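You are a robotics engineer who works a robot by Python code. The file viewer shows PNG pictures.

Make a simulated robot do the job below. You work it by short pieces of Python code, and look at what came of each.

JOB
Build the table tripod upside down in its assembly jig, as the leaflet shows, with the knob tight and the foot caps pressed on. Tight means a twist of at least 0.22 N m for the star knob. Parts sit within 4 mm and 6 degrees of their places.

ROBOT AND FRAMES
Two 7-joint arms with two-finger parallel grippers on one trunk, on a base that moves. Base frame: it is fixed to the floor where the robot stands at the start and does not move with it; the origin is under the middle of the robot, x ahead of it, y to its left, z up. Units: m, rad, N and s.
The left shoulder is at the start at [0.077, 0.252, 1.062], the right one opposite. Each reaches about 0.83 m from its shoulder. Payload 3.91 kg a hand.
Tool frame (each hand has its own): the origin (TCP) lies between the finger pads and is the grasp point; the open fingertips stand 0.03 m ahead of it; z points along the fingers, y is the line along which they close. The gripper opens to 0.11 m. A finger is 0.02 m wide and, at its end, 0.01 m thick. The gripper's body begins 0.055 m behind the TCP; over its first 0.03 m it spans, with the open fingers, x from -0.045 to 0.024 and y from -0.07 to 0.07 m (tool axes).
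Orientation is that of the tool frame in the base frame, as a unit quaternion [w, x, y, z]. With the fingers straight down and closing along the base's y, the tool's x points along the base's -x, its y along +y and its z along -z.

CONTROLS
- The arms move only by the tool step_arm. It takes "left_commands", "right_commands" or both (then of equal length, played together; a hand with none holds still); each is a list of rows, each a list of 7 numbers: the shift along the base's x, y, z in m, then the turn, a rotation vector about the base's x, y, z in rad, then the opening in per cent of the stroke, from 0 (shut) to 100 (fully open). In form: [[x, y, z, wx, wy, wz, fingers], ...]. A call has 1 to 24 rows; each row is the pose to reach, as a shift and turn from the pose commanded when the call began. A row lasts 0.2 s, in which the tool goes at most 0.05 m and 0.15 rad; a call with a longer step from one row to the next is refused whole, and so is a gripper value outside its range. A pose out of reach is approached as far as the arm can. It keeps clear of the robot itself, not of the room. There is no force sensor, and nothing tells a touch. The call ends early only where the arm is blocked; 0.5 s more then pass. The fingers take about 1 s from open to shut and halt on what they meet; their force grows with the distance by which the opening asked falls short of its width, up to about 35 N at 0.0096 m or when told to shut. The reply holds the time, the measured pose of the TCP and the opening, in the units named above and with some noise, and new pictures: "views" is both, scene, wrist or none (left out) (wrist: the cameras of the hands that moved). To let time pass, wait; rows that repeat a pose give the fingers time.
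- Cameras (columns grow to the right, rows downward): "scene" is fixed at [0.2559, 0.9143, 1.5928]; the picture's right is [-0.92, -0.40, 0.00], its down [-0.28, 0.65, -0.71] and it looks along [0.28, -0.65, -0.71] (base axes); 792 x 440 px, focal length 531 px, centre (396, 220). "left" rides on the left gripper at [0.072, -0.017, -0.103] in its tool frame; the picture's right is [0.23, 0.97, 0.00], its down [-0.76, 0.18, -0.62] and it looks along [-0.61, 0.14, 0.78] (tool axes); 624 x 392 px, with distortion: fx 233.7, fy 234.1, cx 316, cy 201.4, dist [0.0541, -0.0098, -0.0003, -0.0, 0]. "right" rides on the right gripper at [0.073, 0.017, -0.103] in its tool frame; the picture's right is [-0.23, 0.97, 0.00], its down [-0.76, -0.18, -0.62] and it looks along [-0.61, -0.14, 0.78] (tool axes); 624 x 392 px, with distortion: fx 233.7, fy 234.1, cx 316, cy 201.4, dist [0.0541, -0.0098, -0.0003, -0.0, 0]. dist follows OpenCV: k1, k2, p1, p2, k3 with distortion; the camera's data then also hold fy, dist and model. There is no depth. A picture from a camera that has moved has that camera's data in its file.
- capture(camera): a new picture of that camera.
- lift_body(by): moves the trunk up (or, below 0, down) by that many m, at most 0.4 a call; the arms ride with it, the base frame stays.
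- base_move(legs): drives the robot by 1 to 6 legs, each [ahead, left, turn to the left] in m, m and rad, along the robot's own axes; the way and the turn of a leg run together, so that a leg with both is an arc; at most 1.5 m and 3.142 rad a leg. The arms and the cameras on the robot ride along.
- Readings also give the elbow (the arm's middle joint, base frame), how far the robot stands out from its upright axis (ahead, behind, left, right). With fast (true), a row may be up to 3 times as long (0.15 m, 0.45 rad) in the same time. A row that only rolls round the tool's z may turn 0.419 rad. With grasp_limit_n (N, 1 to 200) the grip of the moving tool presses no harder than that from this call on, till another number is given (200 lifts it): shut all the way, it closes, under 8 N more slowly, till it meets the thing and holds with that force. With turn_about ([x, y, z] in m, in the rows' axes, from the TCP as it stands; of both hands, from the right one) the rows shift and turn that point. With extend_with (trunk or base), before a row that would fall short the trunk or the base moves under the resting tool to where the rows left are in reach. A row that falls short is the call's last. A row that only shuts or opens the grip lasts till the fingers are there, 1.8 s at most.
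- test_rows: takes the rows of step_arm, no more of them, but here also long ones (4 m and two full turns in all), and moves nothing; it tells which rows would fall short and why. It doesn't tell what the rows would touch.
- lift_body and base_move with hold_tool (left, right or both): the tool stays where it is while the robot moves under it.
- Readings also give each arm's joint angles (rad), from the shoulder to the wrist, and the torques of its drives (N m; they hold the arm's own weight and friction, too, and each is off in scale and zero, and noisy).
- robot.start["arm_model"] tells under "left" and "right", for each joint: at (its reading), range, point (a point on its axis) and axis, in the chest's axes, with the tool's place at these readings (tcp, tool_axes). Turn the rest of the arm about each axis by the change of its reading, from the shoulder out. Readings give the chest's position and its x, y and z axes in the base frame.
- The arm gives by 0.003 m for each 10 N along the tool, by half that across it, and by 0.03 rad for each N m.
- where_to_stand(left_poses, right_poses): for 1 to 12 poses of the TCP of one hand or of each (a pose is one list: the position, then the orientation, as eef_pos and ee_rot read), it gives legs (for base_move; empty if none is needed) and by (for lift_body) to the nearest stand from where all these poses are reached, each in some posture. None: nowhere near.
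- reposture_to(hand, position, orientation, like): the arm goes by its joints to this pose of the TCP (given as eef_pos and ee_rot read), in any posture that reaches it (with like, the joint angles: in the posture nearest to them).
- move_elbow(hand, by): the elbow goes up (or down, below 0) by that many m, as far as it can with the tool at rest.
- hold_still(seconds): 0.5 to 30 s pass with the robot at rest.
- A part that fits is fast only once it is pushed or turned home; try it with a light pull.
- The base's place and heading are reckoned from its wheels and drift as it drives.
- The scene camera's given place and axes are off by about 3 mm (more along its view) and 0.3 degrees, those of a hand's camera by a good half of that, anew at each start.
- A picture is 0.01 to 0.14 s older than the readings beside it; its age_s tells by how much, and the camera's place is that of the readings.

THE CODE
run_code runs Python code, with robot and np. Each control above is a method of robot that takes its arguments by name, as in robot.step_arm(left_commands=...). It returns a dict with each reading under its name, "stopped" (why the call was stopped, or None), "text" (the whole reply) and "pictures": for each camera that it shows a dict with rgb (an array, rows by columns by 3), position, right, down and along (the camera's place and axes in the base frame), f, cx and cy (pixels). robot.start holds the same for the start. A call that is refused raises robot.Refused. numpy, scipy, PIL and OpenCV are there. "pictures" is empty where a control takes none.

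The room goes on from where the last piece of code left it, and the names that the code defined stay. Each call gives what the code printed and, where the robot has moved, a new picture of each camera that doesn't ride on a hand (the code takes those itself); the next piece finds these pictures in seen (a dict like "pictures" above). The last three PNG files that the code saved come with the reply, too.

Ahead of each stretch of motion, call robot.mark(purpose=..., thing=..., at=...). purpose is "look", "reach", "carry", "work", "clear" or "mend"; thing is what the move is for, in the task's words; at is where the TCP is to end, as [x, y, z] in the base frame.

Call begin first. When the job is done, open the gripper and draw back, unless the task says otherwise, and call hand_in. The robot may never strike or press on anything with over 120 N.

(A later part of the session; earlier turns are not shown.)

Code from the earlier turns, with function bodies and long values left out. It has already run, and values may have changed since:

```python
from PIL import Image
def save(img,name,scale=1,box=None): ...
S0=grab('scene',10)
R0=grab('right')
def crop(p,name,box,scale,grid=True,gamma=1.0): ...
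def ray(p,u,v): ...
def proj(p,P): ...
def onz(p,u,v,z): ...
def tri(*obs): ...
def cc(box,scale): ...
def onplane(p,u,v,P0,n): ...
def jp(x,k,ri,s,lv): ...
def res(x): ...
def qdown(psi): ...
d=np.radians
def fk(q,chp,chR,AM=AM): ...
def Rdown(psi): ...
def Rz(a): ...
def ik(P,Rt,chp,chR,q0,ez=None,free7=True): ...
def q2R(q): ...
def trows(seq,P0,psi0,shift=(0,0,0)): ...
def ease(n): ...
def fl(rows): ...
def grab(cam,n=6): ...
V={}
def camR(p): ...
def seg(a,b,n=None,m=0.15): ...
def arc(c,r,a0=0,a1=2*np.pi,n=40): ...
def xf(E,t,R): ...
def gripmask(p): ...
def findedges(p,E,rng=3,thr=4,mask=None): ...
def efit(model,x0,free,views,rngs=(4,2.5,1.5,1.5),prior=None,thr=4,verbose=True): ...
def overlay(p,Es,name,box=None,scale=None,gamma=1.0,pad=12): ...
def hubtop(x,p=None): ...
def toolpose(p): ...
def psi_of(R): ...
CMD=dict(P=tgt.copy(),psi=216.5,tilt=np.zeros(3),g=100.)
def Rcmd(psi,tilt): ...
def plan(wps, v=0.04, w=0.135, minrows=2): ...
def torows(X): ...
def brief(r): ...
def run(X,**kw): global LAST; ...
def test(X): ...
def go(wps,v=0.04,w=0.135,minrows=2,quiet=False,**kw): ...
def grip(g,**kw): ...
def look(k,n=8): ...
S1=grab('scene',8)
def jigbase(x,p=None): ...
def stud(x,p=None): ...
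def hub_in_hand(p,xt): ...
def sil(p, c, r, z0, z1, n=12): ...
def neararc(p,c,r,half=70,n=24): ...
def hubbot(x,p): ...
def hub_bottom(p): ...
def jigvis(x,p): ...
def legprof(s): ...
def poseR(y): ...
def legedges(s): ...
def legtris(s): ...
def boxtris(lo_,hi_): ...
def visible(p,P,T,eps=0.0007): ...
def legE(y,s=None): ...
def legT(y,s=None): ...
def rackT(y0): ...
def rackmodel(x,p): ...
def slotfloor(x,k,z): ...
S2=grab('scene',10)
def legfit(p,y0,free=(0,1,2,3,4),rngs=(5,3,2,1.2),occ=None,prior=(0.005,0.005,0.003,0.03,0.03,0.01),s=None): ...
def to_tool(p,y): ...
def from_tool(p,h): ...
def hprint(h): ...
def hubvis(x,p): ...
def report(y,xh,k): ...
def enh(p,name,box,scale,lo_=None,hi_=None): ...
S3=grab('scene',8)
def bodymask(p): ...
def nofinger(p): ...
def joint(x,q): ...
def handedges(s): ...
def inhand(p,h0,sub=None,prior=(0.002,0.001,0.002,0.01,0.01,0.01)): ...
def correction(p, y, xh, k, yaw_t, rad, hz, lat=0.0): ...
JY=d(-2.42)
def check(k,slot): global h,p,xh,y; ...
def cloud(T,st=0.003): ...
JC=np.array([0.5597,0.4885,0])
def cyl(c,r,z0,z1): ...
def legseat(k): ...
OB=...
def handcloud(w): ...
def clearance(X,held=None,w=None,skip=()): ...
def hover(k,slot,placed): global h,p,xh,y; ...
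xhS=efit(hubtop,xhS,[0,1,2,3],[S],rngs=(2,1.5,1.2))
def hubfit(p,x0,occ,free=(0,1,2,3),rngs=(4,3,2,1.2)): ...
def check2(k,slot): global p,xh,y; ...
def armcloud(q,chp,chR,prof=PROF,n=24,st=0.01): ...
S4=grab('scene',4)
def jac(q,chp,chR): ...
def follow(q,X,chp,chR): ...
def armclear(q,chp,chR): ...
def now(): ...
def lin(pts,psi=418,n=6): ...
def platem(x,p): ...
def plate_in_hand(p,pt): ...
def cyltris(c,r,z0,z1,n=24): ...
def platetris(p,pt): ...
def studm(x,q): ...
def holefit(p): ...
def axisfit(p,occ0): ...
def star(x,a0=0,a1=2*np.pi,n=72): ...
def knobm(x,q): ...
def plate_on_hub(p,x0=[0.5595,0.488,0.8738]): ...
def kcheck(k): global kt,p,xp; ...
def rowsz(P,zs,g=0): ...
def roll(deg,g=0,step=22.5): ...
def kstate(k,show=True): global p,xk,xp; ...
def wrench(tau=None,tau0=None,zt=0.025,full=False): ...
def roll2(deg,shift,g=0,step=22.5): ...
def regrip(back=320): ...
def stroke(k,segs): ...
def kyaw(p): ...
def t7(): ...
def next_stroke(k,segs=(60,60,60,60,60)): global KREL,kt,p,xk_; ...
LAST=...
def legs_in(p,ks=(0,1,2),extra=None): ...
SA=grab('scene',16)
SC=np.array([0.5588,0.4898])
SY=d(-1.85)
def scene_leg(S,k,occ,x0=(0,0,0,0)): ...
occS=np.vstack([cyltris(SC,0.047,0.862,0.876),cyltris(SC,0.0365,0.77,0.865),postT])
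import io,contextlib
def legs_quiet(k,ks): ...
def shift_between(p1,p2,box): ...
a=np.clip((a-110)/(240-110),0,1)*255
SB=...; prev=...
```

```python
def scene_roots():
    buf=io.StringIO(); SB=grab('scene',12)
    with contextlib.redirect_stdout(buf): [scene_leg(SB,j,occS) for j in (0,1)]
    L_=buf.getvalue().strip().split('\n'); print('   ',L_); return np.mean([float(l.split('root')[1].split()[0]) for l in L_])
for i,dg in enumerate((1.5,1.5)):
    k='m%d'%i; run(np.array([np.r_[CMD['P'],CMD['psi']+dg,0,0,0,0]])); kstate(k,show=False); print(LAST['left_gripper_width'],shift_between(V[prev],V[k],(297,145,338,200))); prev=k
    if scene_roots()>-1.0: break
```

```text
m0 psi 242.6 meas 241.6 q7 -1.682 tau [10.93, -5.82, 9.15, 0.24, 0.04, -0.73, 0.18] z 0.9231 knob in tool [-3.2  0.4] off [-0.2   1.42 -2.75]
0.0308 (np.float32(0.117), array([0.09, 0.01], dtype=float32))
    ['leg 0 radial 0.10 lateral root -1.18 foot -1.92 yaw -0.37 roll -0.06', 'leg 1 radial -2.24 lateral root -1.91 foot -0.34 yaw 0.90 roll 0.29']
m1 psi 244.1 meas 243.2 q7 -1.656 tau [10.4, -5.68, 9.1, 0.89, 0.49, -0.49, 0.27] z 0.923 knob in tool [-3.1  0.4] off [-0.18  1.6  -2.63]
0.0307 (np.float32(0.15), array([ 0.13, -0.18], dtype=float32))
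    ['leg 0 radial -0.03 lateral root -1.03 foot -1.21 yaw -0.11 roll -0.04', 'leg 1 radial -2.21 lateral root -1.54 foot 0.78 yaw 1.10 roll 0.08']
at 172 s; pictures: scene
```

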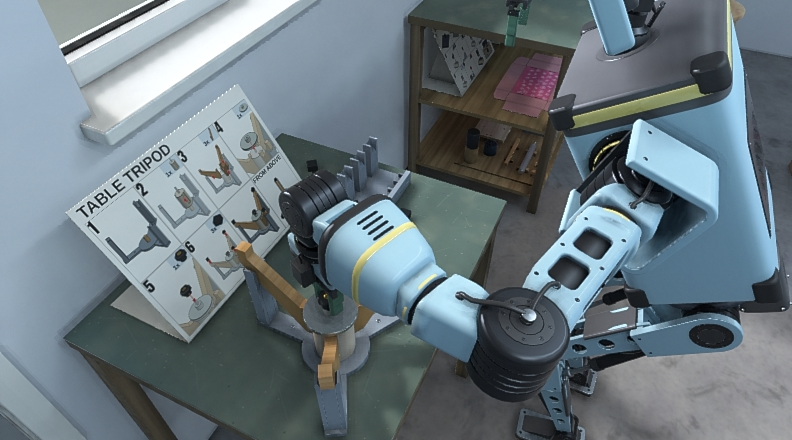

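```python
import inspect
print(scene_roots())
p=look('m0')
crop(p,'a.png',(160,0,470,260),3,gamma=0.7)
S=grab('scene',12)
c=proj(S,np.array([[0.5597,0.4885,0.87]]))[0]; print(c)
crop(S,'b.png',(int(c[0]-110),int(c[1]-100),int(c[0]+110),int(c[1]+80)),4.5,gamma=0.8)
```

```text
['leg 0 radial -0.02 lateral root -1.02 foot -1.21 yaw -0.11 roll -0.04', 'leg 1 radial -2.21 lateral root -1.52 foot 0.78 yaw 1.07 roll 0.04']
-1.27
m0 tcp [0.5595 0.4882 0.9244] -cmd [0.2259 0.3769 1.5272] rot err [ 0.0026  0.0035 -0.0157] w 0.0307
[330.2746 310.0855]
at 172 s; pictures: a.png, b.png
```

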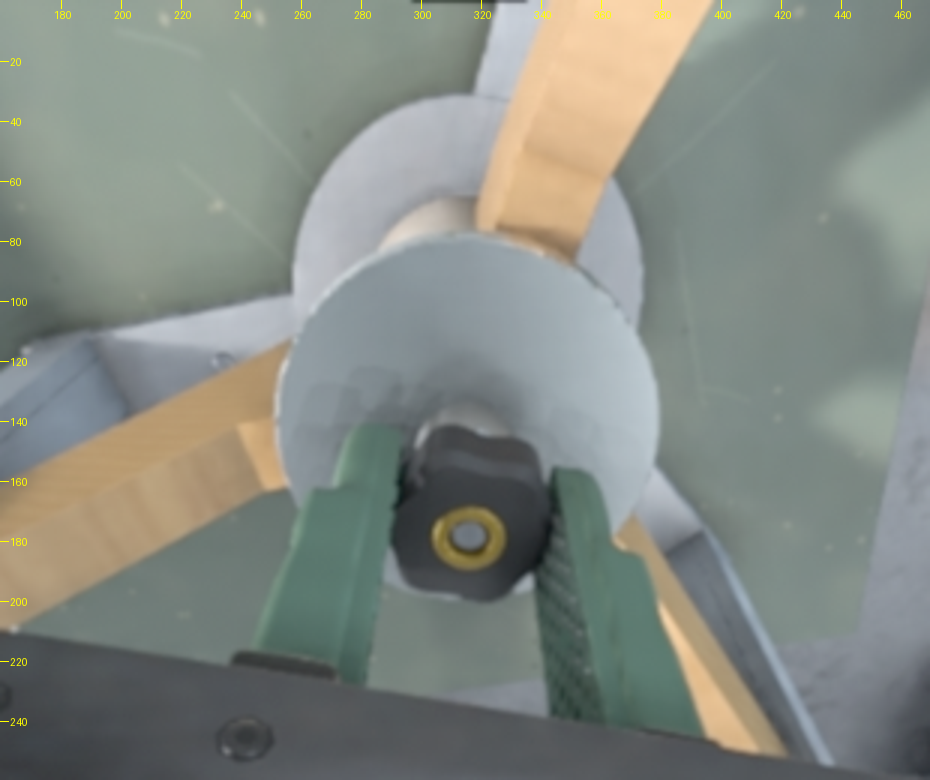

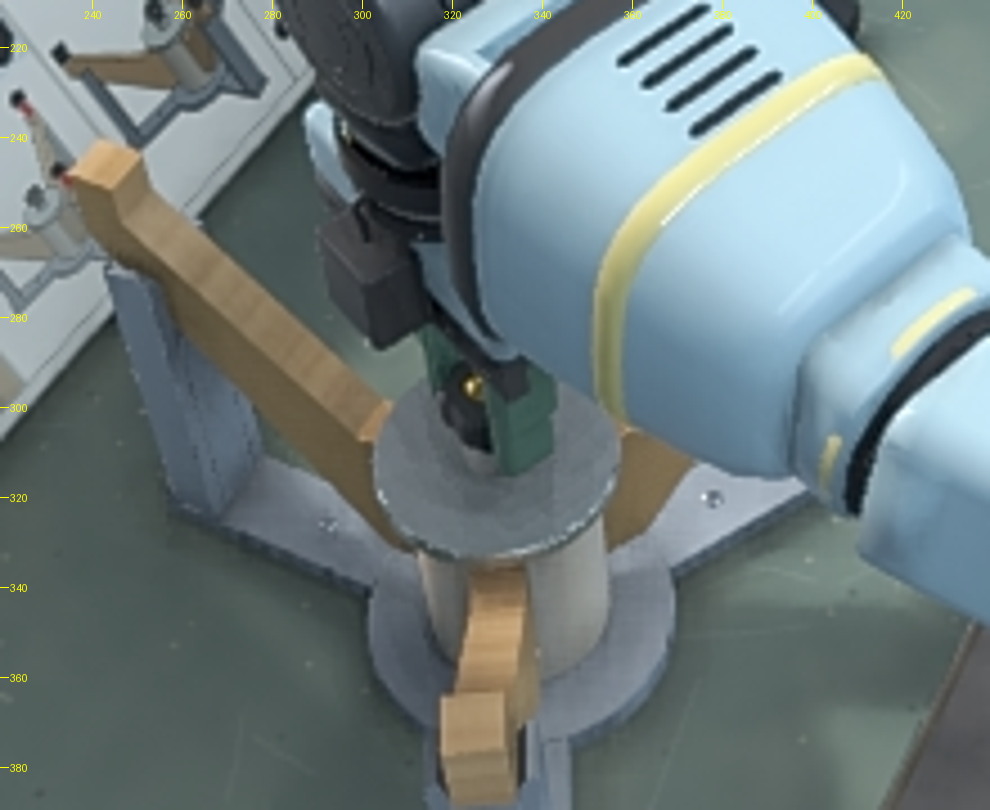

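```python
robot.mark(purpose='mend',thing='star knob',at=CMD['P'].tolist())
for i in range(3):
    roll(2.0)
    print('psi',round(CMD['psi'],1),'meas',round(psi_of(q2R(LAST['left_ee_rot'])),2),'tau',LAST['left_joint torques'],'w',LAST['left_gripper_width'])
    m=scene_roots()
    if m>-0.5 or LAST['left_joint torques'][6]>0.6 or LAST['left_joint torques'][6]<-0.1: break
p=look('m1')
crop(p,'a.png',(160,0,470,260),3,gamma=0.7)
```

```text
psi 246.1 meas 245.09 tau [9.48, -4.49, 7.9, 0.65, 0.16, -0.23, 0.32] w 0.0307
    ['leg 0 radial 0.04 lateral root -1.01 foot -1.26 yaw -0.14 roll -0.05', 'leg 1 radial -2.19 lateral root -1.50 foot 0.78 yaw 1.10 roll 0.11']
psi 248.1 meas 247.16 tau [9.55, -5.11, 8.05, 1.12, 0.55, -0.33, 0.31] w 0.0306
    ['leg 0 radial 0.07 lateral root -0.94 foot -1.38 yaw -0.23 roll -0.04', 'leg 1 radial -2.12 lateral root -1.57 foot 0.79 yaw 1.10 roll 0.06']
psi 250.1 meas 249.38 tau [9.46, -5.15, 8.05, 1.23, 0.45, -0.34, 0.27] w 0.0306
    ['leg 0 radial 0.07 lateral root -0.90 foot -1.45 yaw -0.28 roll -0.05', 'leg 1 radial -2.11 lateral root -1.60 foot 0.80 yaw 1.12 roll 0.06']
m1 tcp [0.5593 0.4878 0.9236] -cmd [-0.034   0.0429  0.6699] rot err [-0.0001  0.0023 -0.0114] w 0.0306
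at 174 s; pictures: scene, a.png
```

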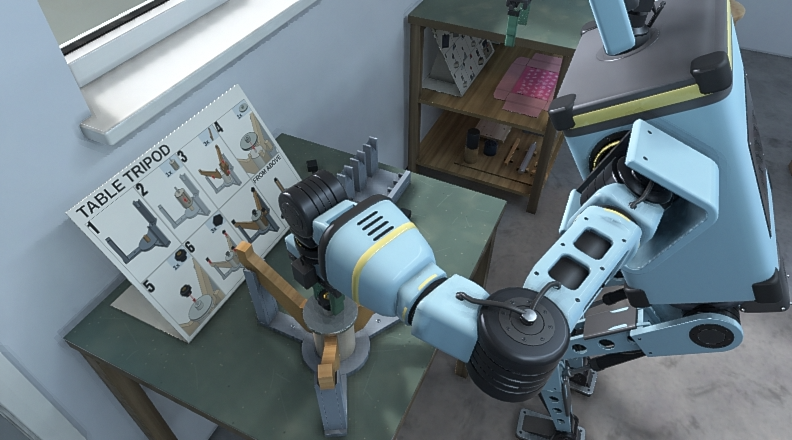

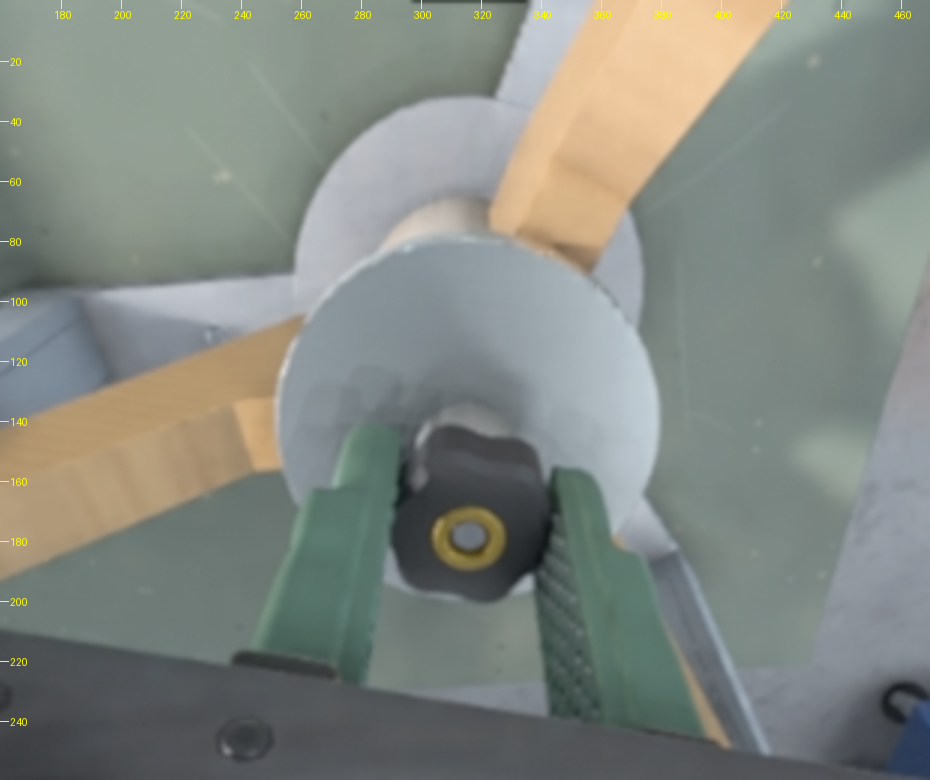

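```python
for i in range(4):
    roll(5.0)
    print('psi',round(CMD['psi'],1),'meas',round(psi_of(q2R(LAST['left_ee_rot'])),2),'tau',LAST['left_joint torques'],'w',LAST['left_gripper_width'])
    m=scene_roots()
    if m>-0.8 or LAST['left_joint torques'][6]>0.6 or LAST['left_joint torques'][6]<0.0: break
p=look('m2')
crop(p,'a.png',(160,0,470,260),3,gamma=0.7)
```

```text
psi 255.1 meas 254.56 tau [9.44, -5.03, 7.73, 1.42, 0.47, -0.39, 0.24] w 0.0306
    ['leg 0 radial 0.09 lateral root -0.98 foot -1.50 yaw -0.24 roll -0.01', 'leg 1 radial -2.11 lateral root -1.57 foot 0.81 yaw 1.14 roll 0.10']
psi 260.1 meas 259.54 tau [10.29, -5.0, 8.67, 1.34, 0.4, -0.33, 0.21] w 0.0306
    ['leg 0 radial 0.11 lateral root -0.96 foot -1.58 yaw -0.30 roll -0.03', 'leg 1 radial -2.08 lateral root -1.71 foot 0.81 yaw 1.24 roll 0.16']
psi 265.1 meas 264.57 tau [9.58, -6.26, 8.07, 1.16, 0.38, -0.29, 0.1] w 0.0306
    ['leg 0 radial 0.09 lateral root -0.95 foot -1.58 yaw -0.30 roll -0.03', 'leg 1 radial -2.14 lateral root -1.41 foot 0.80 yaw 1.05 roll 0.09']
psi 270.1 meas 269.68 tau [9.76, -6.58, 8.29, 0.34, 0.11, -0.81, 0.11] w 0.0306
    ['leg 0 radial 0.05 lateral root -1.02 foot -1.60 yaw -0.25 roll 0.02', 'leg 1 radial -2.11 lateral root -1.57 foot 0.77 yaw 1.19 roll 0.21']
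m2 tcp [0.5601 0.4881 0.9231] -cmd [0.7754 0.3424 0.2155] rot err [-0.0013  0.0004 -0.0071] w 0.0306
at 176 s; pictures: scene, a.png
```

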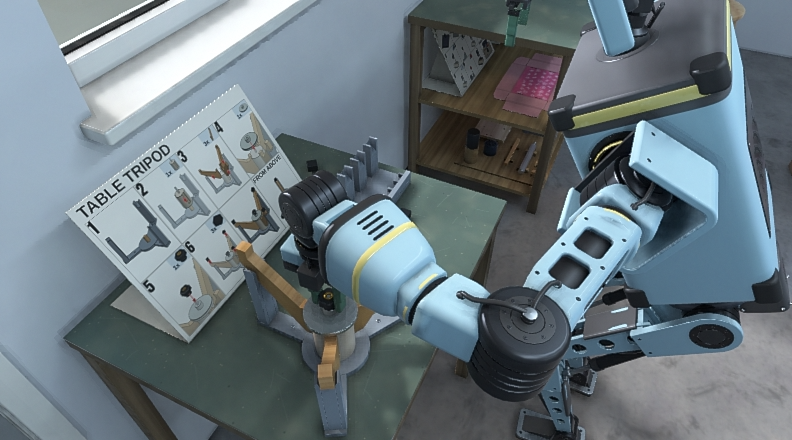

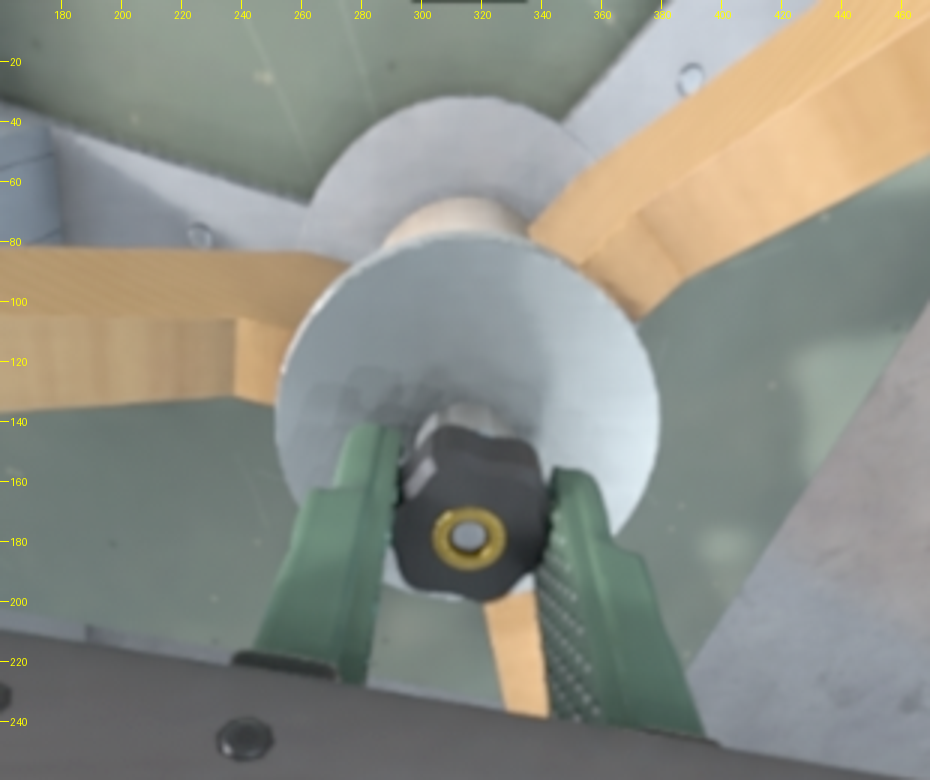

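```python
for i in range(3):
    roll(7.0)
    print('psi',round(CMD['psi'],1),'meas',round(psi_of(q2R(LAST['left_ee_rot'])),2),'tau',LAST['left_joint torques'],'w',LAST['left_gripper_width'])
    m=scene_roots()
    if m>-0.8 or LAST['left_joint torques'][6]>0.6: break
p=look('m3')
crop(p,'a.png',(160,0,470,260),3,gamma=0.7)
S=grab('scene',16)
crop(S,'b.png',(295,300,370,390),10,gamma=0.8)
```

```text
psi 277.1 meas 276.65 tau [9.95, -6.55, 8.19, 0.63, 0.13, -0.64, 0.07] w 0.0306
    ['leg 0 radial 0.08 lateral root -0.98 foot -1.58 yaw -0.29 roll -0.03', 'leg 1 radial -2.09 lateral root -1.60 foot 0.78 yaw 1.18 roll 0.16']
psi 284.1 meas 283.97 tau [9.72, -5.87, 8.04, 1.18, 0.47, -0.39, 0.01] w 0.0306
    ['leg 0 radial 0.09 lateral root -0.96 foot -1.59 yaw -0.31 roll -0.05', 'leg 1 radial -2.07 lateral root -1.80 foot 0.75 yaw 1.43 roll 0.43']
psi 291.1 meas 290.94 tau [9.93, -6.18, 8.47, 0.73, 0.02, -0.64, 0.01] w 0.0306
    ['leg 0 radial 0.09 lateral root -0.85 foot -1.57 yaw -0.37 roll -0.08', 'leg 1 radial -2.10 lateral root -1.55 foot 0.72 yaw 1.21 roll 0.28']
m3 tcp [0.5599 0.4871 0.9239] -cmd [ 0.5769 -0.6907  0.9743] rot err [-0.0014  0.0038 -0.0056] w 0.0306
at 178 s; pictures: scene, a.png, b.png
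```

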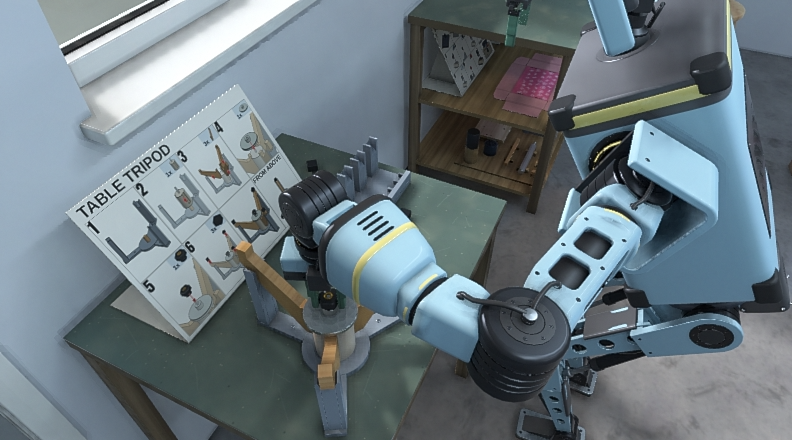

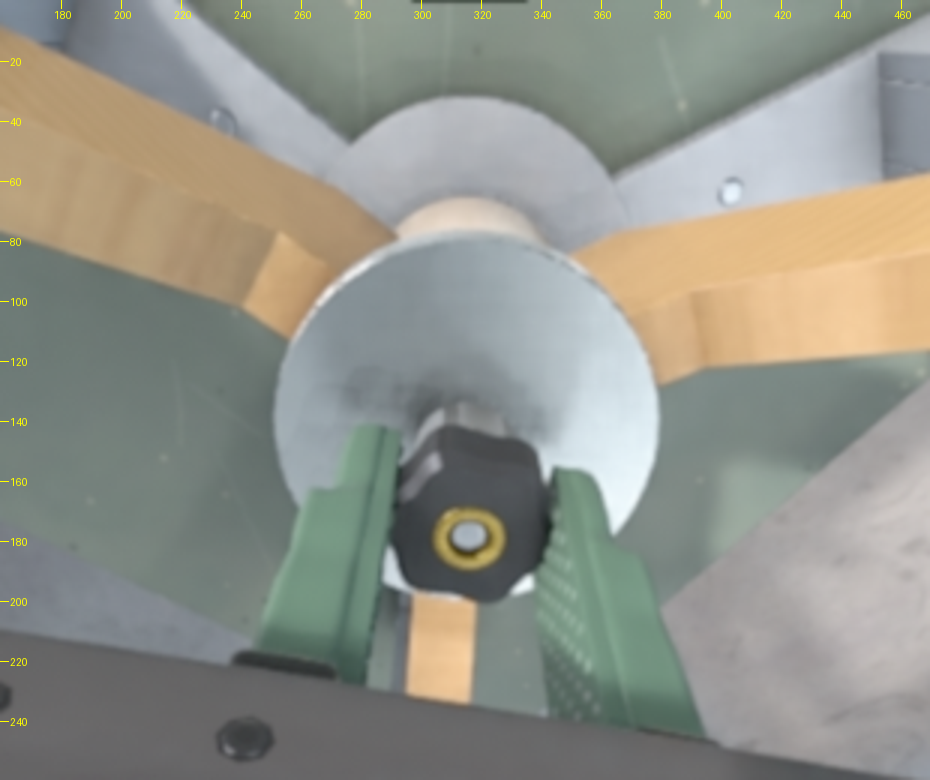

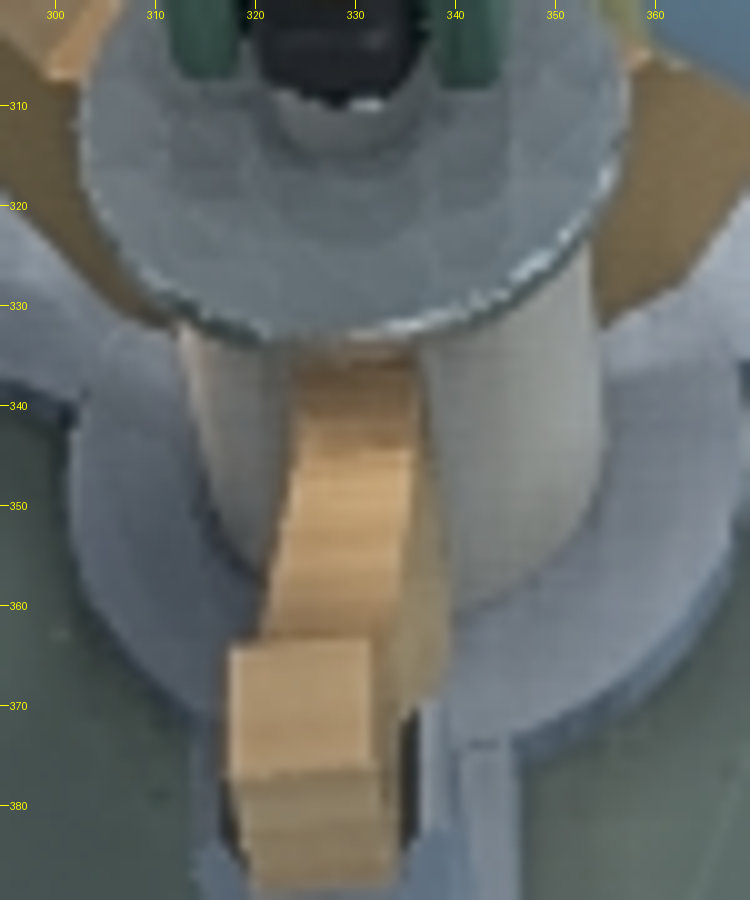

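```python
Sn=grab('scene',40)
ims=[]
for nm,q in [('S1',S1),('S2',S2),('S3',S3),('S4',S4),('SA',SA),('now',Sn)]:
    im=crop(q,'t.png',(298,290,368,375),6,grid=False,gamma=0.8); ims.append(np.array(im)); print(nm,q['tcp'])
Image.fromarray(np.vstack([np.hstack(ims[:3]),np.hstack(ims[3:])])).save('a.png')
import os; os.remove('t.png')
```

```text
S1 [0.5774 0.41   0.9239]
S2 [0.6765 0.1641 0.9749]
S3 [0.6381 0.4833 0.9669]
S4 [0.5164 0.4213 0.8712]
SA [0.5587 0.4887 0.9229]
now [0.5594 0.4885 0.9232]
at 178 s; pictures: a.png
```

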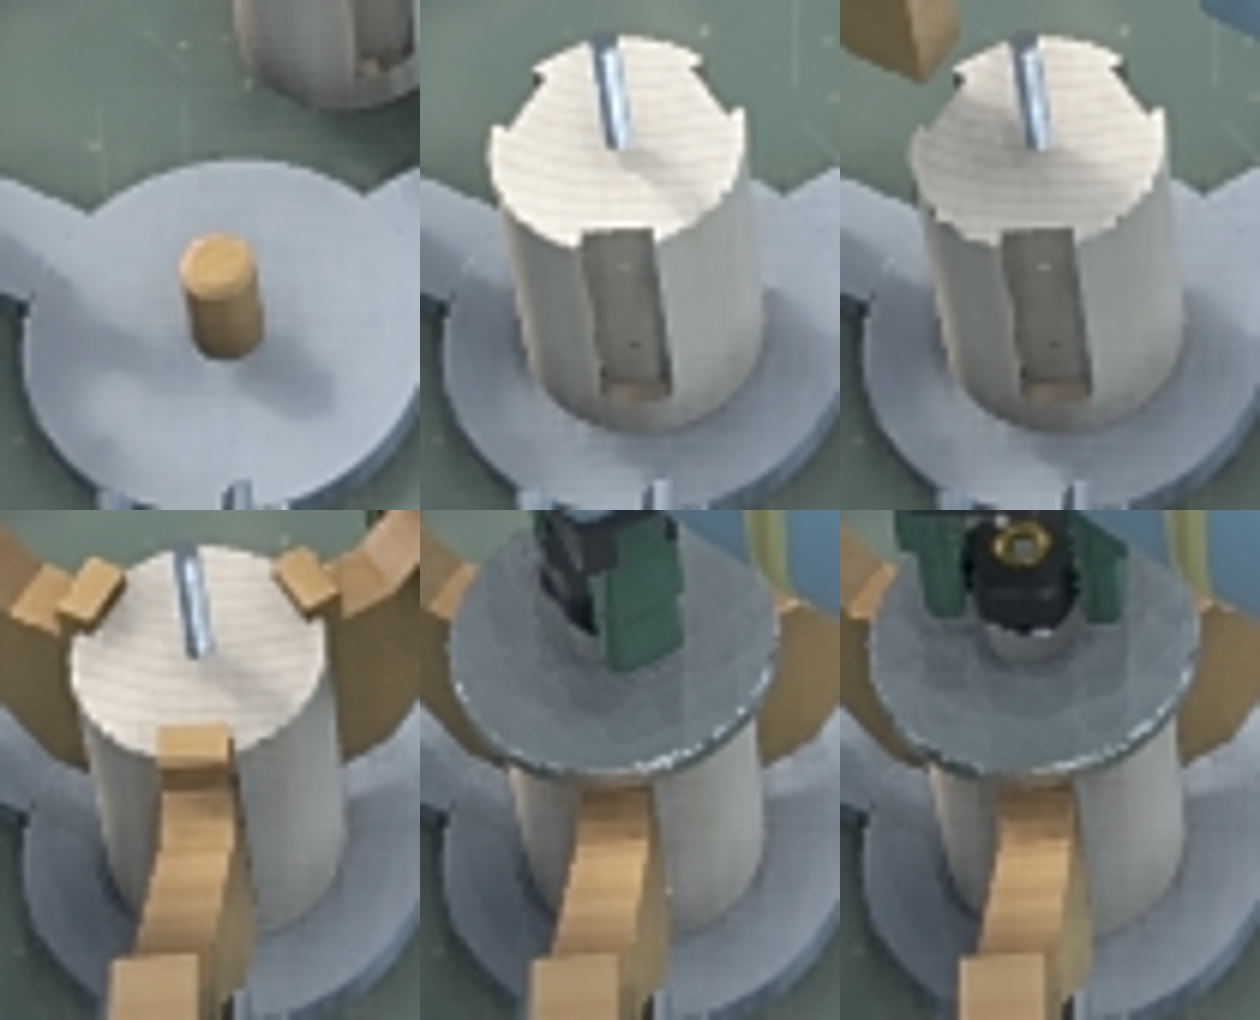

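```python
np.set_printoptions(linewidth=200)
for r0,r1 in [(337,341),(341,345),(345,349)]:
    print('rows',r0,r1,'cols 319..343')
    for nm,q in [('S3',S3),('S4',S4),('SA',SA),('now',Sn)]:
        print(nm.ljust(4),q['f32'][r0:r1,319:344,2].mean(0).round(0).astype(int))
ims=[]
for nm,q in [('S4',S4),('SA',SA),('now',Sn)]:
    a=q['f32'][328:362,310:358]; a=np.clip((a-50)/(170-50),0,1)*255
    ims.append(np.array(Image.fromarray(a.astype(np.uint8)).resize((48*14,34*10),Image.BICUBIC)))
Image.fromarray(np.vstack(ims)).save('a.png')
```

```text
rows 337 341 cols 319..343
S3   [ 94  93  91  90  91  95  96  75  64  68  73  77  77  79  77  75  76  72  72 115 128 127 126 125 124]
S4   [85 83 76 71 62 51 89 77 74 73 72 69 66 64 62 62 66 66 44 75 91 93 97 98 99]
SA   [ 80  73  69  66  59  55  42  43  41  42  42  42  46  49  49  50  53  48  80  97  96  97 100 101 103]
now  [ 82  79  67  64  60  54  47  43  43  43  44  44  46  47  47  48  47  59  63  91  93  95  98 101 102]
rows 341 345 cols 319..343
S3   [ 93  94  93  91  89  90  96 102  66  66  74  76  78  77  78  78  80  80  69  84 132 130 129 128 128]
S4   [ 80  80  74  67  53  55  97  86  80  79  80  82  84  86  84  85  91  96  48  48  88  97  99 100 102]
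SA   [ 80  77  73  64  54  65  64  62  60  58  58  60  62  60  58  61  68  53  59  91  95  96 101 102 104]
now  [ 83  81  74  68  56  64  71  67  62  60  61  62  61  59  57  59  62  66  52  81  94 100 100 102 104]
rows 345 349 cols 319..343
S3   [ 89  92  93  91  89  89  92  98  67  65  66  72  73  72  69  72  77  78  73  70 112 132 131 129 129]
S4   [ 75  76  73  63  50  76  95  89  87  88  90  94  93  93  94  96 104  82  52  60  69  93 100 101 102]
SA   [ 74  74  68  56  55  95  86  84  87  87  88  90  91  93  95 101  98  55  61  78  91  94 101 104 106]
now  [ 79  78  72  64  52  81  92  87  87  83  86  88  91  92  92  95 105  73  65  73  90  97 103 104 107]
at 178 s; pictures: a.png
```

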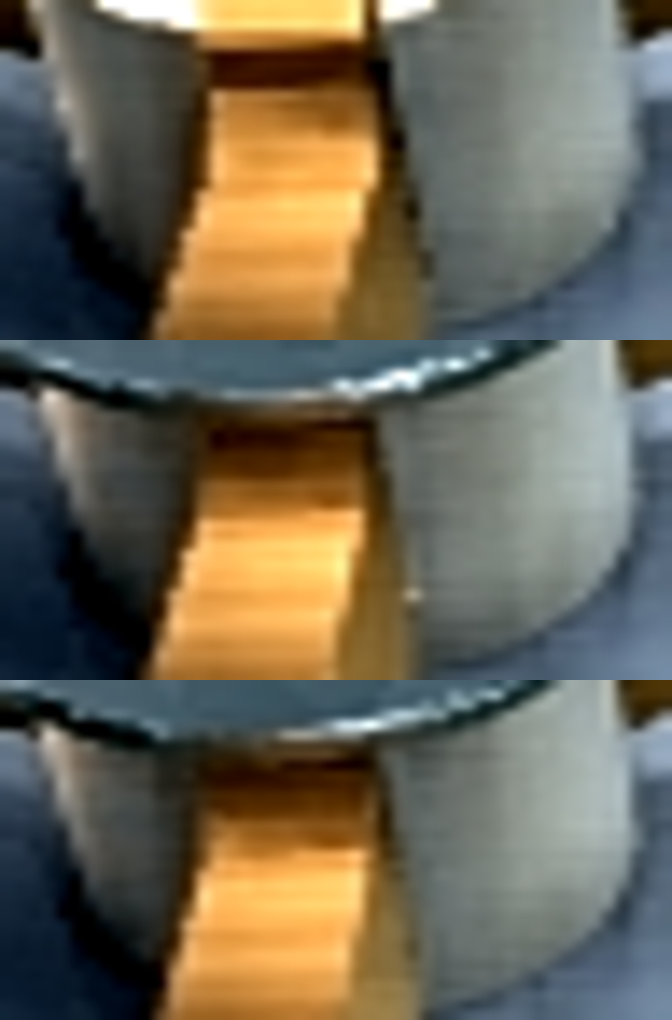

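```python
print('SC',SC,'SY',np.degrees(SY),'JC',JC,np.degrees(JY))
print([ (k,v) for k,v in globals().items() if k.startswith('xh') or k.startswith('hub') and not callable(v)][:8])
```

```text
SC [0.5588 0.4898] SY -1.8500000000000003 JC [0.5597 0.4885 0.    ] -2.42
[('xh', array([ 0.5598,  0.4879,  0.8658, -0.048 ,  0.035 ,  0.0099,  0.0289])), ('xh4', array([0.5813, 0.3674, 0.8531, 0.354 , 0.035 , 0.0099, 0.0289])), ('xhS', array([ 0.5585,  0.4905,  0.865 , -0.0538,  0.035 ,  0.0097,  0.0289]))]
at 178 s; pictures: none, as the robot has not moved
```

```python
def subedge(q,Pw,rng=2.0,ch=2,sign=+1):
    # horizontal edge offsets at the projected points
    from scipy.ndimage import map_coordinates
    uv=proj(q,Pw); out=[]
    for u,v in uv:
        t=np.arange(-rng-1,rng+1.01,0.1); im=q['f32'][...,ch] if ch is not None else q['f32'].mean(-1)
        pr=map_coordinates(im,[np.full_like(t,v),u+t],order=3); g=sign*np.gradient(pr); g[abs(t)>rng]=0; out.append(t[np.argmax(g)])
    return np.array(out)
cx,cy,zt,yaw,R,hw,rb=xhS
a=yaw+2*np.pi/3; 
for sg in (1,-1):
    e=np.r_[cx,cy]+Rz(a)[:2,:2]@np.array([np.sqrt(R*R-hw*hw),sg*hw]); print(sg,proj(Sn,np.array([[e[0],e[1],0.84]])))
e=np.r_[cx,cy]+Rz(a)[:2,:2]@np.array([np.sqrt(R*R-hw*hw),hw])
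zs=np.linspace(0.812,0.845,14)
v=np.array(Sn['position'])[:2]-np.r_[cx,cy]; v/=np.linalg.norm(v); n=np.array([-v[1],v[0]])
for nm,q in [('S3',S3),('S4',S4),('SA',SA),('now',Sn)]:
    o=subedge(q,np.c_[np.tile(e,(14,1)),zs])
    zz=np.linspace(0.785,0.805,10)
    r_=subedge(q,np.c_[np.tile(np.r_[cx,cy]+n*R,(10,1)),zz],sign=-1,ch=0); l_=subedge(q,np.c_[np.tile(np.r_[cx,cy]-n*R,(10,1)),zz],sign=+1,ch=0)
    print(nm,'slot',np.median(o).round(2),o.std().round(2),'sil',np.median(r_).round(2),np.median(l_).round(2))
print('px per mm',np.linalg.norm(np.diff(proj(Sn,np.array([np.r_[e,0.83],np.r_[e+n*0.001,0.83]])),axis=0)))
```

```text
1 [[337.2774 338.7188]]
-1 [[325.376 339.298]]
S3 slot 0.4 0.13 sil -1.6 -0.25
S4 slot 0.6 0.38 sil 0.0 0.0
SA slot -0.5 0.34 sil 0.1 -0.1
now slot 0.0 0.16 sil 0.1 -0.1
px per mm 0.6124985356445798
at 178 s; pictures: none, as the robot has not moved
```

```python
def slot():
    q=grab('scene',20); o=subedge(q,np.c_[np.tile(e,(14,1)),zs]); return round(float(np.median(o)),2)
robot.mark(purpose='work',thing='star knob',at=(CMD['P']+[0,0,-0.006]).tolist())
P=CMD['P']+[0,0,-0.006]; ps=CMD['psi']
run(np.array([np.r_[P+[0,0,0.003],ps,0,0,0,0],np.r_[P,ps-3,0,0,0,0],np.r_[P,ps-12,0,0,0,0],np.r_[P,ps-20,0,0,0,0]]),grasp_limit_n=200)
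def st(): print('psi',round(CMD['psi'],1),'meas',round(psi_of(q2R(LAST['left_ee_rot'])),2),'z',LAST['left_eef_pos'][2],'tau',LAST['left_joint torques'],'w',LAST['left_gripper_width'],'slot',slot())
st()
```

```text
psi 271.1 meas 271.78 z 0.9231 tau [5.83, -5.86, 4.11, 2.34, 0.76, -0.76, -0.41] w 0.0303 slot 0.0
at 179 s; pictures: scene
```

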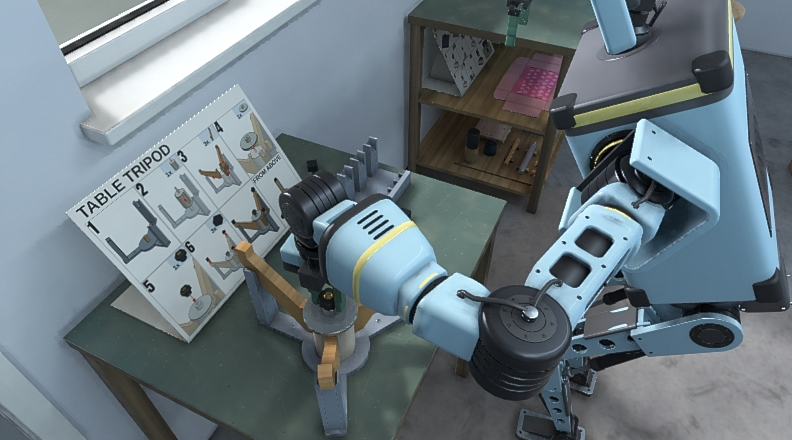

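```python
P=CMD['P']+[0,0,-0.002]; ps=CMD['psi']
run(np.array([np.r_[P,ps-6,0,0,0,0],np.r_[P,ps-16,0,0,0,0],np.r_[P,ps-24,0,0,0,0]]))
st(); print(scene_roots())
```

```text
psi 247.1 meas 248.24 z 0.923 tau [4.49, -5.27, 3.74, 2.46, 0.52, -0.73, -0.65] w 0.0303 slot -0.2
    ['leg 0 radial 0.04 lateral root -0.85 foot -1.65 yaw -0.45 roll -0.14', 'leg 1 radial -2.02 lateral root -1.78 foot 0.26 yaw 1.15 roll 0.35']
-1.315
at 180 s; pictures: scene
```

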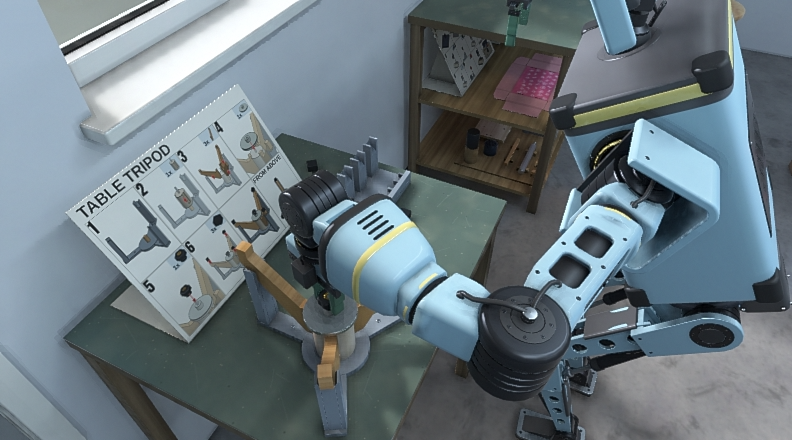

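```python
caps0=np.array([[0.587,0.203,0.772],[0.578,0.133,0.772],[0.8525,0.066,0.772]])
for j,c in enumerate(caps0):
    L=[]
    for k,q in V.items():
        dv=c-np.array(q['position']); z=dv@np.array(q['along'])
        if z<0.03: continue
        uv=proj(q,c[None])[0]
        if 15<uv[0]<610 and 15<uv[1]<205: L.append((round(float(z),3),k,uv.round(0).tolist()))
    L.sort(); print(j,L[:12])
```

```text
0 [(0.142, 'e2', [495.0, 147.0]), (0.142, 'e3', [496.0, 147.0]), (0.153, 'c1', [513.0, 24.0]), (0.155, 'e1', [481.0, 137.0]), (0.161, 'd1', [592.0, 45.0]), (0.215, 'c0', [454.0, 20.0]), (0.224, 'd0', [513.0, 37.0]), (0.227, 'a4', [92.0, 63.0]), (0.227, 'e0', [425.0, 102.0]), (0.256, 'b0', [66.0, 50.0]), (0.262, 'k1', [584.0, 127.0]), (0.324, 'i1', [508.0, 195.0])]
1 [(0.103, 'f1', [301.0, 38.0]), (0.103, 'f2', [307.0, 33.0]), (0.103, 'f3', [307.0, 33.0]), (0.169, 'f0', [336.0, 32.0]), (0.27, 'e0', [419.0, 166.0]), (0.37, 'a1', [280.0, 149.0]), (0.557, 'a0', [246.0, 151.0]), (0.618, 'L0', [244.0, 186.0])]
2 [(0.38, 'b1', [233.0, 194.0])]
at 180 s; pictures: none, as the robot has not moved
```

```python
def around(q,c,h,scale,gamma=0.55):
    uv=proj(q,np.array(c)[None])[0]; box=(int(uv[0]-h),int(uv[1]-h),int(uv[0]+h),int(uv[1]+h))
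    im=crop(q,'/tmp/_t.jpg',box,scale,grid=False,gamma=gamma); return np.array(im)
Sn=grab('scene',30)
row1=[around(V['e2'],caps0[0],40,4),around(V['e0'],caps0[0],40,4),around(V['f1'],caps0[1],40,4),around(V['f0'],caps0[1],40,4)]
row2=[around(V['b1'],caps0[2],20,8),around(Sn,caps0[2],20,8),around(S0,caps0[0],20,8),around(S0,caps0[1],20,8)]
Image.fromarray(np.vstack([np.hstack(row1),np.hstack(row2)])).save('a.png')
for j,c in enumerate(caps0):
    L=[]
    for k,q in list(V.items())+[('R0',R0)]:
        dv=c-np.array(q['position']); z=dv@np.array(q['along'])
        if z<0.03: continue
        uv=proj(q,c[None])[0]
        if 5<uv[0]<620 and 5<uv[1]<300: L.append((round(float(z),3),k,uv.round(0).tolist()))
    L.sort()
    if j==2: print(j,L[:25])
Rn=grab('right',10); save(Rn,'b.png') if False else Image.fromarray(Rn['rgb']).resize((1248,784),Image.BICUBIC).save('b.png')
```

```text
Traceback (most recent call last):
  File "code113", line 7, in <module>
    Image.fromarray(np.vstack([np.hstack(row1),np.hstack(row2)])).save('a.png')
                               ~~~~~~~~~^^^^^^
ValueError: all the input array dimensions except for the concatenation axis must match exactly, but along dimension 0, the array at index 0 has size 320 and the array at index 2 has size 316
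at 180 s; pictures: none, as the robot has not moved
```

```python
def around(q,c,h,scale,gamma=0.55):
    uv=np.round(proj(q,np.array(c)[None])[0]).astype(int); box=(uv[0]-h,uv[1]-h,uv[0]+h,uv[1]+h)
    im=crop(q,'/tmp/_t.jpg',tuple(int(b) for b in box),scale,grid=False,gamma=gamma); return np.array(im)
row1=[around(V['e2'],caps0[0],40,4),around(V['e0'],caps0[0],40,4),around(V['f1'],caps0[1],40,4),around(V['f0'],caps0[1],40,4)]
row2=[around(V['b1'],caps0[2],20,8),around(Sn,caps0[2],20,8),around(S0,caps0[0],20,8),around(S0,caps0[1],20,8)]
Image.fromarray(np.vstack([np.hstack(row1),np.hstack(row2)])).save('a.png')
for j,c in enumerate(caps0):
    L=[]
    for k,q in list(V.items())+[('R0',R0)]:
        dv=c-np.array(q['position']); z=dv@np.array(q['along'])
        if z<0.03: continue
        uv=proj(q,c[None])[0]
        if 5<uv[0]<620 and 5<uv[1]<300: L.append((round(float(z),3),k,uv.round(0).tolist()))
    L.sort()
    if j==2: print(j,L[:25])
Rn=grab('right',10); Image.fromarray(Rn['rgb']).resize((1248,784),Image.BICUBIC).save('b.png')
```

```text
2 [(0.291, 'b2', [220.0, 252.0]), (0.291, 'b3', [220.0, 252.0]), (0.299, 'c1', [268.0, 260.0]), (0.307, 'd1', [312.0, 266.0]), (0.337, 'a2', [96.0, 298.0]), (0.337, 'a3', [96.0, 298.0]), (0.361, 'c0', [276.0, 218.0]), (0.362, 'b4', [9.0, 186.0]), (0.37, 'a4', [54.0, 237.0]), (0.37, 'd0', [314.0, 224.0]), (0.372, 'd6', [603.0, 260.0]), (0.376, 'h2', [6.0, 241.0]), (0.377, 'g3', [6.0, 239.0]), (0.38, 'b1', [233.0, 194.0]), (0.401, 'd5', [582.0, 240.0]), (0.401, 'g0', [593.0, 256.0]), (0.402, 'b0', [45.0, 218.0]), (0.409, 'd3', [576.0, 236.0]), (0.41, 'd4', [577.0, 236.0]), (0.416, 'd2', [572.0, 234.0]), (0.42, 'e10', [558.0, 286.0]), (0.42, 'e9', [557.0, 287.0]), (0.433, 'e8', [550.0, 277.0]), (0.436, 'k0', [548.0, 278.0]),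 (0.442, 'e4', [515.0, 244.0])]
at 180 s; pictures: a.png, b.png
```

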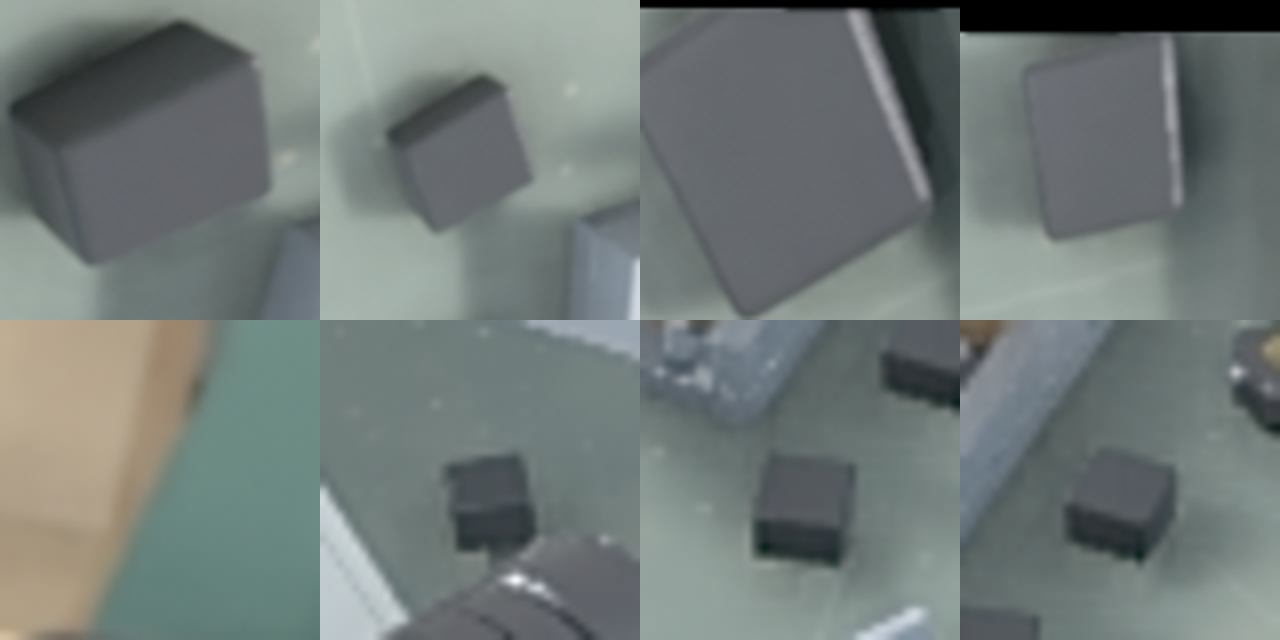

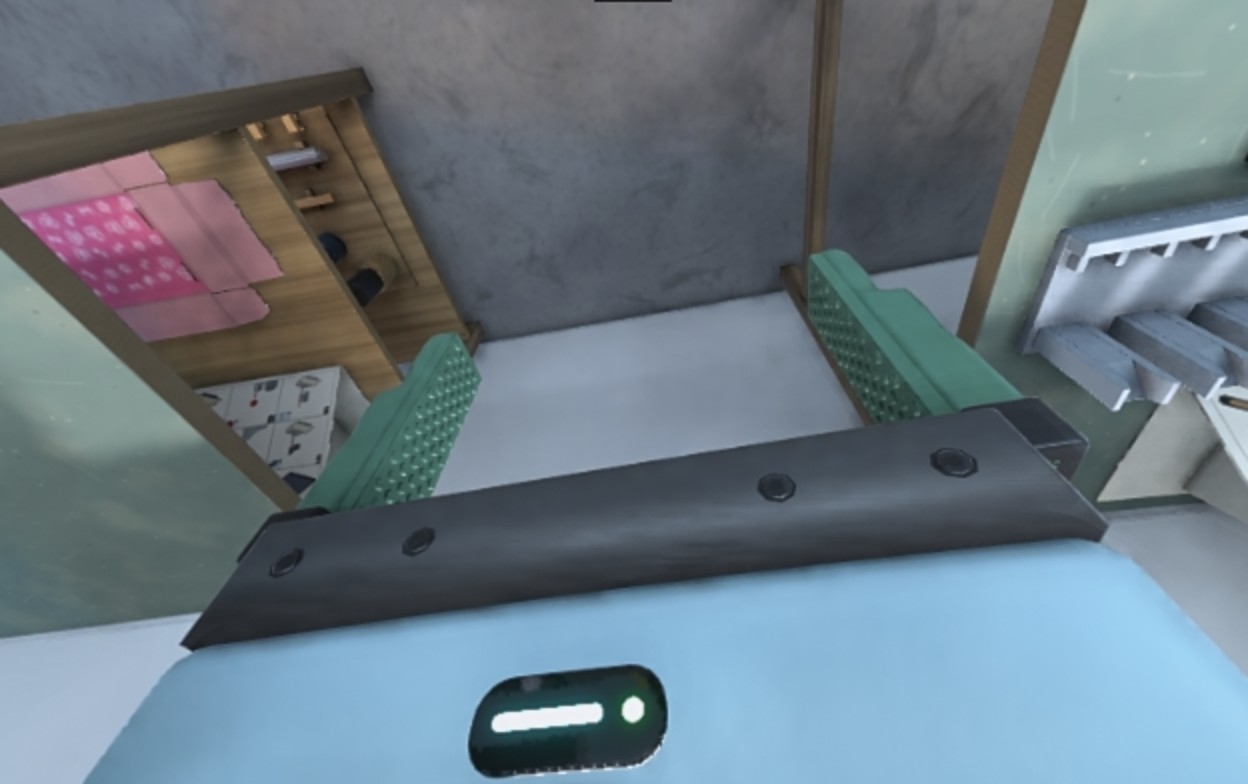

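```python
print({k:(v.min(0).round(3),v.max(0).round(3)) for k,v in OB.items()})
```

```text
{'hub': (array([0.525, 0.454, 0.77 ]), array([0.595, 0.524, 0.865])), 'stud': (array([0.556, 0.485, 0.865]), array([0.564, 0.492, 0.91 ])), 'rack': (array([0.609, 0.014, 0.758]), array([0.723, 0.177, 0.857])), 'leg0': (array([0.588, 0.472, 0.788]), array([0.726, 0.497, 0.954])), 'post0': (array([0.692, 0.464, 0.77 ]), array([0.714, 0.501, 0.919])), 'post1': (array([0.472, 0.598, 0.77 ]), array([0.514, 0.633, 0.919])), 'post2': (array([0.462, 0.349, 0.77 ]), array([0.504, 0.386, 0.919])), 'leaflet': (array([0.79 , 0.16 , 0.757]), array([0.92, 0.59, 1.03])), 'leg1': (array([0.475, 0.51 , 0.788]), array([0.555, 0.64 , 0.954])), 'leg2': (array([0.463, 0.344, 0.788]), array([0.552, 0.469, 0.954])), 'plate': (array([0.515, 0.444, 0.865]), array([0.605, 0.533, 0.874]))}
at 180 s; pictures: none, as the robot has not moved
```

```python
def boxedges(hx,hy,z0,z1,n=8,m=0.2):
    E=[]; c=[(hx,hy),(-hx,hy),(-hx,-hy),(hx,-hy)]
    for i in range(4):
        a,b=c[i],c[(i+1)%4]
        E+=[seg([*a,z1],[*b,z1],n,m),seg([*a,z0],[*b,z0],n,m),seg([*a,z0],[*a,z1],max(3,n//2),0.3)]
    return np.vstack(E)
def capE(x): return xf(boxedges(x[4],x[4],-x[5],0),np.array(x[:3]),Rz(x[3]))
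def capT(x): return boxtris([-x[4],-x[4],-x[5]],[x[4],x[4],0])@Rz(x[3]).T+np.array(x[:3])
def capfit(views,x0,free=(0,1,3),rngs=(5,3,2,1.2),occ=None,prior=None):
    x=np.array(x0,float)
    for rg in (rngs[:2],rngs[2:]):
        for q in views: q['csel']=visible(q,capE(x)[:,:3],capT(x) if occ is None else np.vstack([capT(x),occ]),eps=0.0005)
        x=efit(lambda x,q:capE(x)[q['csel']],x,free,views,rngs=rg,prior=prior,verbose=False)
    return x
def corner_init(q,uvs,z=0.772):
    Pw=np.array([onz(q,np.array(u),z) for u in uvs]).reshape(-1,3); dv=Pw[1]-Pw[0]; return Pw,np.degrees(np.arctan2(dv[1],dv[0]))%90
def loc(q,c,h,scale,pts):
    uv=np.round(proj(q,np.array(c)[None])[0]).astype(int); return [((a/scale)-.5+uv[0]-h,(b/scale)-.5+uv[1]-h) for a,b in pts]
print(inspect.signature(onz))
for q,c,h,sc,pts in [(V['e2'],caps0[0],40,4,[(92,266),(271,190),(258,62),(58,148)]),(V['f0'],caps0[1],40,4,[(92,241),(220,212),(210,32),(63,70)]),(Sn,caps0[2],20,8,[(133,188),(210,180),(200,136),(124,145)])]:
    Pw,yw=corner_init(q,loc(q,c,h,sc,pts)); print(Pw.mean(0),yw,np.linalg.norm(np.diff(np.vstack([Pw,Pw[:1]]),axis=0),axis=1))
```

```text
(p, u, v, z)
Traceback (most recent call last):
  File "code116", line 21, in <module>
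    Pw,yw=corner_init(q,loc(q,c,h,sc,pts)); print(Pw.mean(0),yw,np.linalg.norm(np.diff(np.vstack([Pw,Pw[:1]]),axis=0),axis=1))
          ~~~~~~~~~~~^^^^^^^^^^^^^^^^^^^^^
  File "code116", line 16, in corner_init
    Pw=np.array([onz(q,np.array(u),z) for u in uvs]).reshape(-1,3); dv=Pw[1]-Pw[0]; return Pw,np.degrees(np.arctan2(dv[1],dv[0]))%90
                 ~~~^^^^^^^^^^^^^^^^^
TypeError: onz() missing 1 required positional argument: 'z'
at 180 s; pictures: none, as the robot has not moved
```

```python
def corner_init(q,uvs,z=0.772):
    Pw=np.array([onz(q,u[0],u[1],z) for u in uvs]).reshape(-1,3); dv=Pw[1]-Pw[0]; return Pw,np.degrees(np.arctan2(dv[1],dv[0]))%90
ini=[]
for q,c,h,sc,pts in [(V['e2'],caps0[0],40,4,[(92,266),(271,190),(258,62),(58,148)]),(V['f0'],caps0[1],40,4,[(92,241),(220,212),(210,32),(63,70)]),(Sn,caps0[2],20,8,[(133,188),(210,180),(200,136),(124,145)])]:
    Pw,yw=corner_init(q,loc(q,c,h,sc,pts)); print(Pw.mean(0),yw,np.linalg.norm(np.diff(np.vstack([Pw,Pw[:1]]),axis=0),axis=1)); ini.append([*Pw.mean(0),d(yw),0.012,0.015])
XC=[]
def show(x): return (np.round(x[:3],4).tolist(),round(np.degrees(x[3]),1),round(x[4]*2000,2),round(x[5]*1000,2))
for j,ks in enumerate([['e2','e0','e1'],['f0','f1']]):
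    for k in ks:
        x=capfit([V[k]],ini[j],free=(0,1,3,4,5)); print(j,k,show(x))
    x=capfit([V[k] for k in ks],ini[j],free=(0,1,2,3,4,5)); print(j,'all',show(x)); XC.append(x)
    xs=capfit([S0],np.array(x)+[-0.001,0.002,0,0,0,0],free=(0,1,3,4,5),rngs=(2,1.5,1,1)); print(j,'scene',show(xs))
xs=capfit([S0],ini[2],free=(0,1,3,4,5),rngs=(2,1.5,1,1)); print(2,'scene',show(xs))
xs=capfit([S0],ini[2],free=(0,1,3),rngs=(2,1.5,1,1)); print(2,'scene',show(xs)); XC.append(xs)
overlay(V['e2'],capE(XC[0])[V['e2']['csel']],'a.png',gamma=0.55); overlay(S0,capE(xs)[S0['csel']],'b.png',gamma=0.6)
```

```text
[0.5877 0.2012 0.772 ] 13.951212878497982 [0.024  0.0229 0.0246 0.0243]
[0.5758 0.1358 0.772 ] 88.35175793214638 [0.0236 0.0241 0.0246 0.024 ]
[0.8527 0.0661 0.772 ] 33.13785747876801 [0.0233 0.022  0.0233 0.0214]
0 e2 ([0.5878, 0.2006, 0.772], np.float64(15.0), np.float64(24.86), np.float64(17.28))
0 e0 ([0.5839, 0.203, 0.772], np.float64(14.6), np.float64(24.12), np.float64(17.28))
0 e1 ([0.5871, 0.2012, 0.772], np.float64(13.8), np.float64(24.19), np.float64(17.23))
0 all ([0.5822, 0.207, 0.7809], np.float64(14.6), np.float64(23.04), np.float64(16.3))
0 scene ([0.5834, 0.2116, 0.7809], np.float64(16.1), np.float64(24.43), np.float64(15.01))
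1 f0 ([0.5755, 0.1361, 0.772], np.float64(88.6), np.float64(25.6), np.float64(15.0))
1 f1 ([0.5767, 0.1348, 0.772], np.float64(88.8), np.float64(22.12), np.float64(-9.27))
1 all ([0.5765, 0.1385, 0.8067], np.float64(88.7), np.float64(23.69), np.float64(-67.61))
1 scene ([0.5736, 0.1454, 0.8067], np.float64(90.7), np.float64(20.45), np.float64(-70.44))
2 scene ([0.8522, 0.0664, 0.772], np.float64(38.0), np.float64(24.41), np.float64(15.87))
2 scene ([0.8519, 0.0668, 0.772], np.float64(38.0), np.float64(24.0), np.float64(15.0))
at 180 s; pictures: a.png, b.png
```

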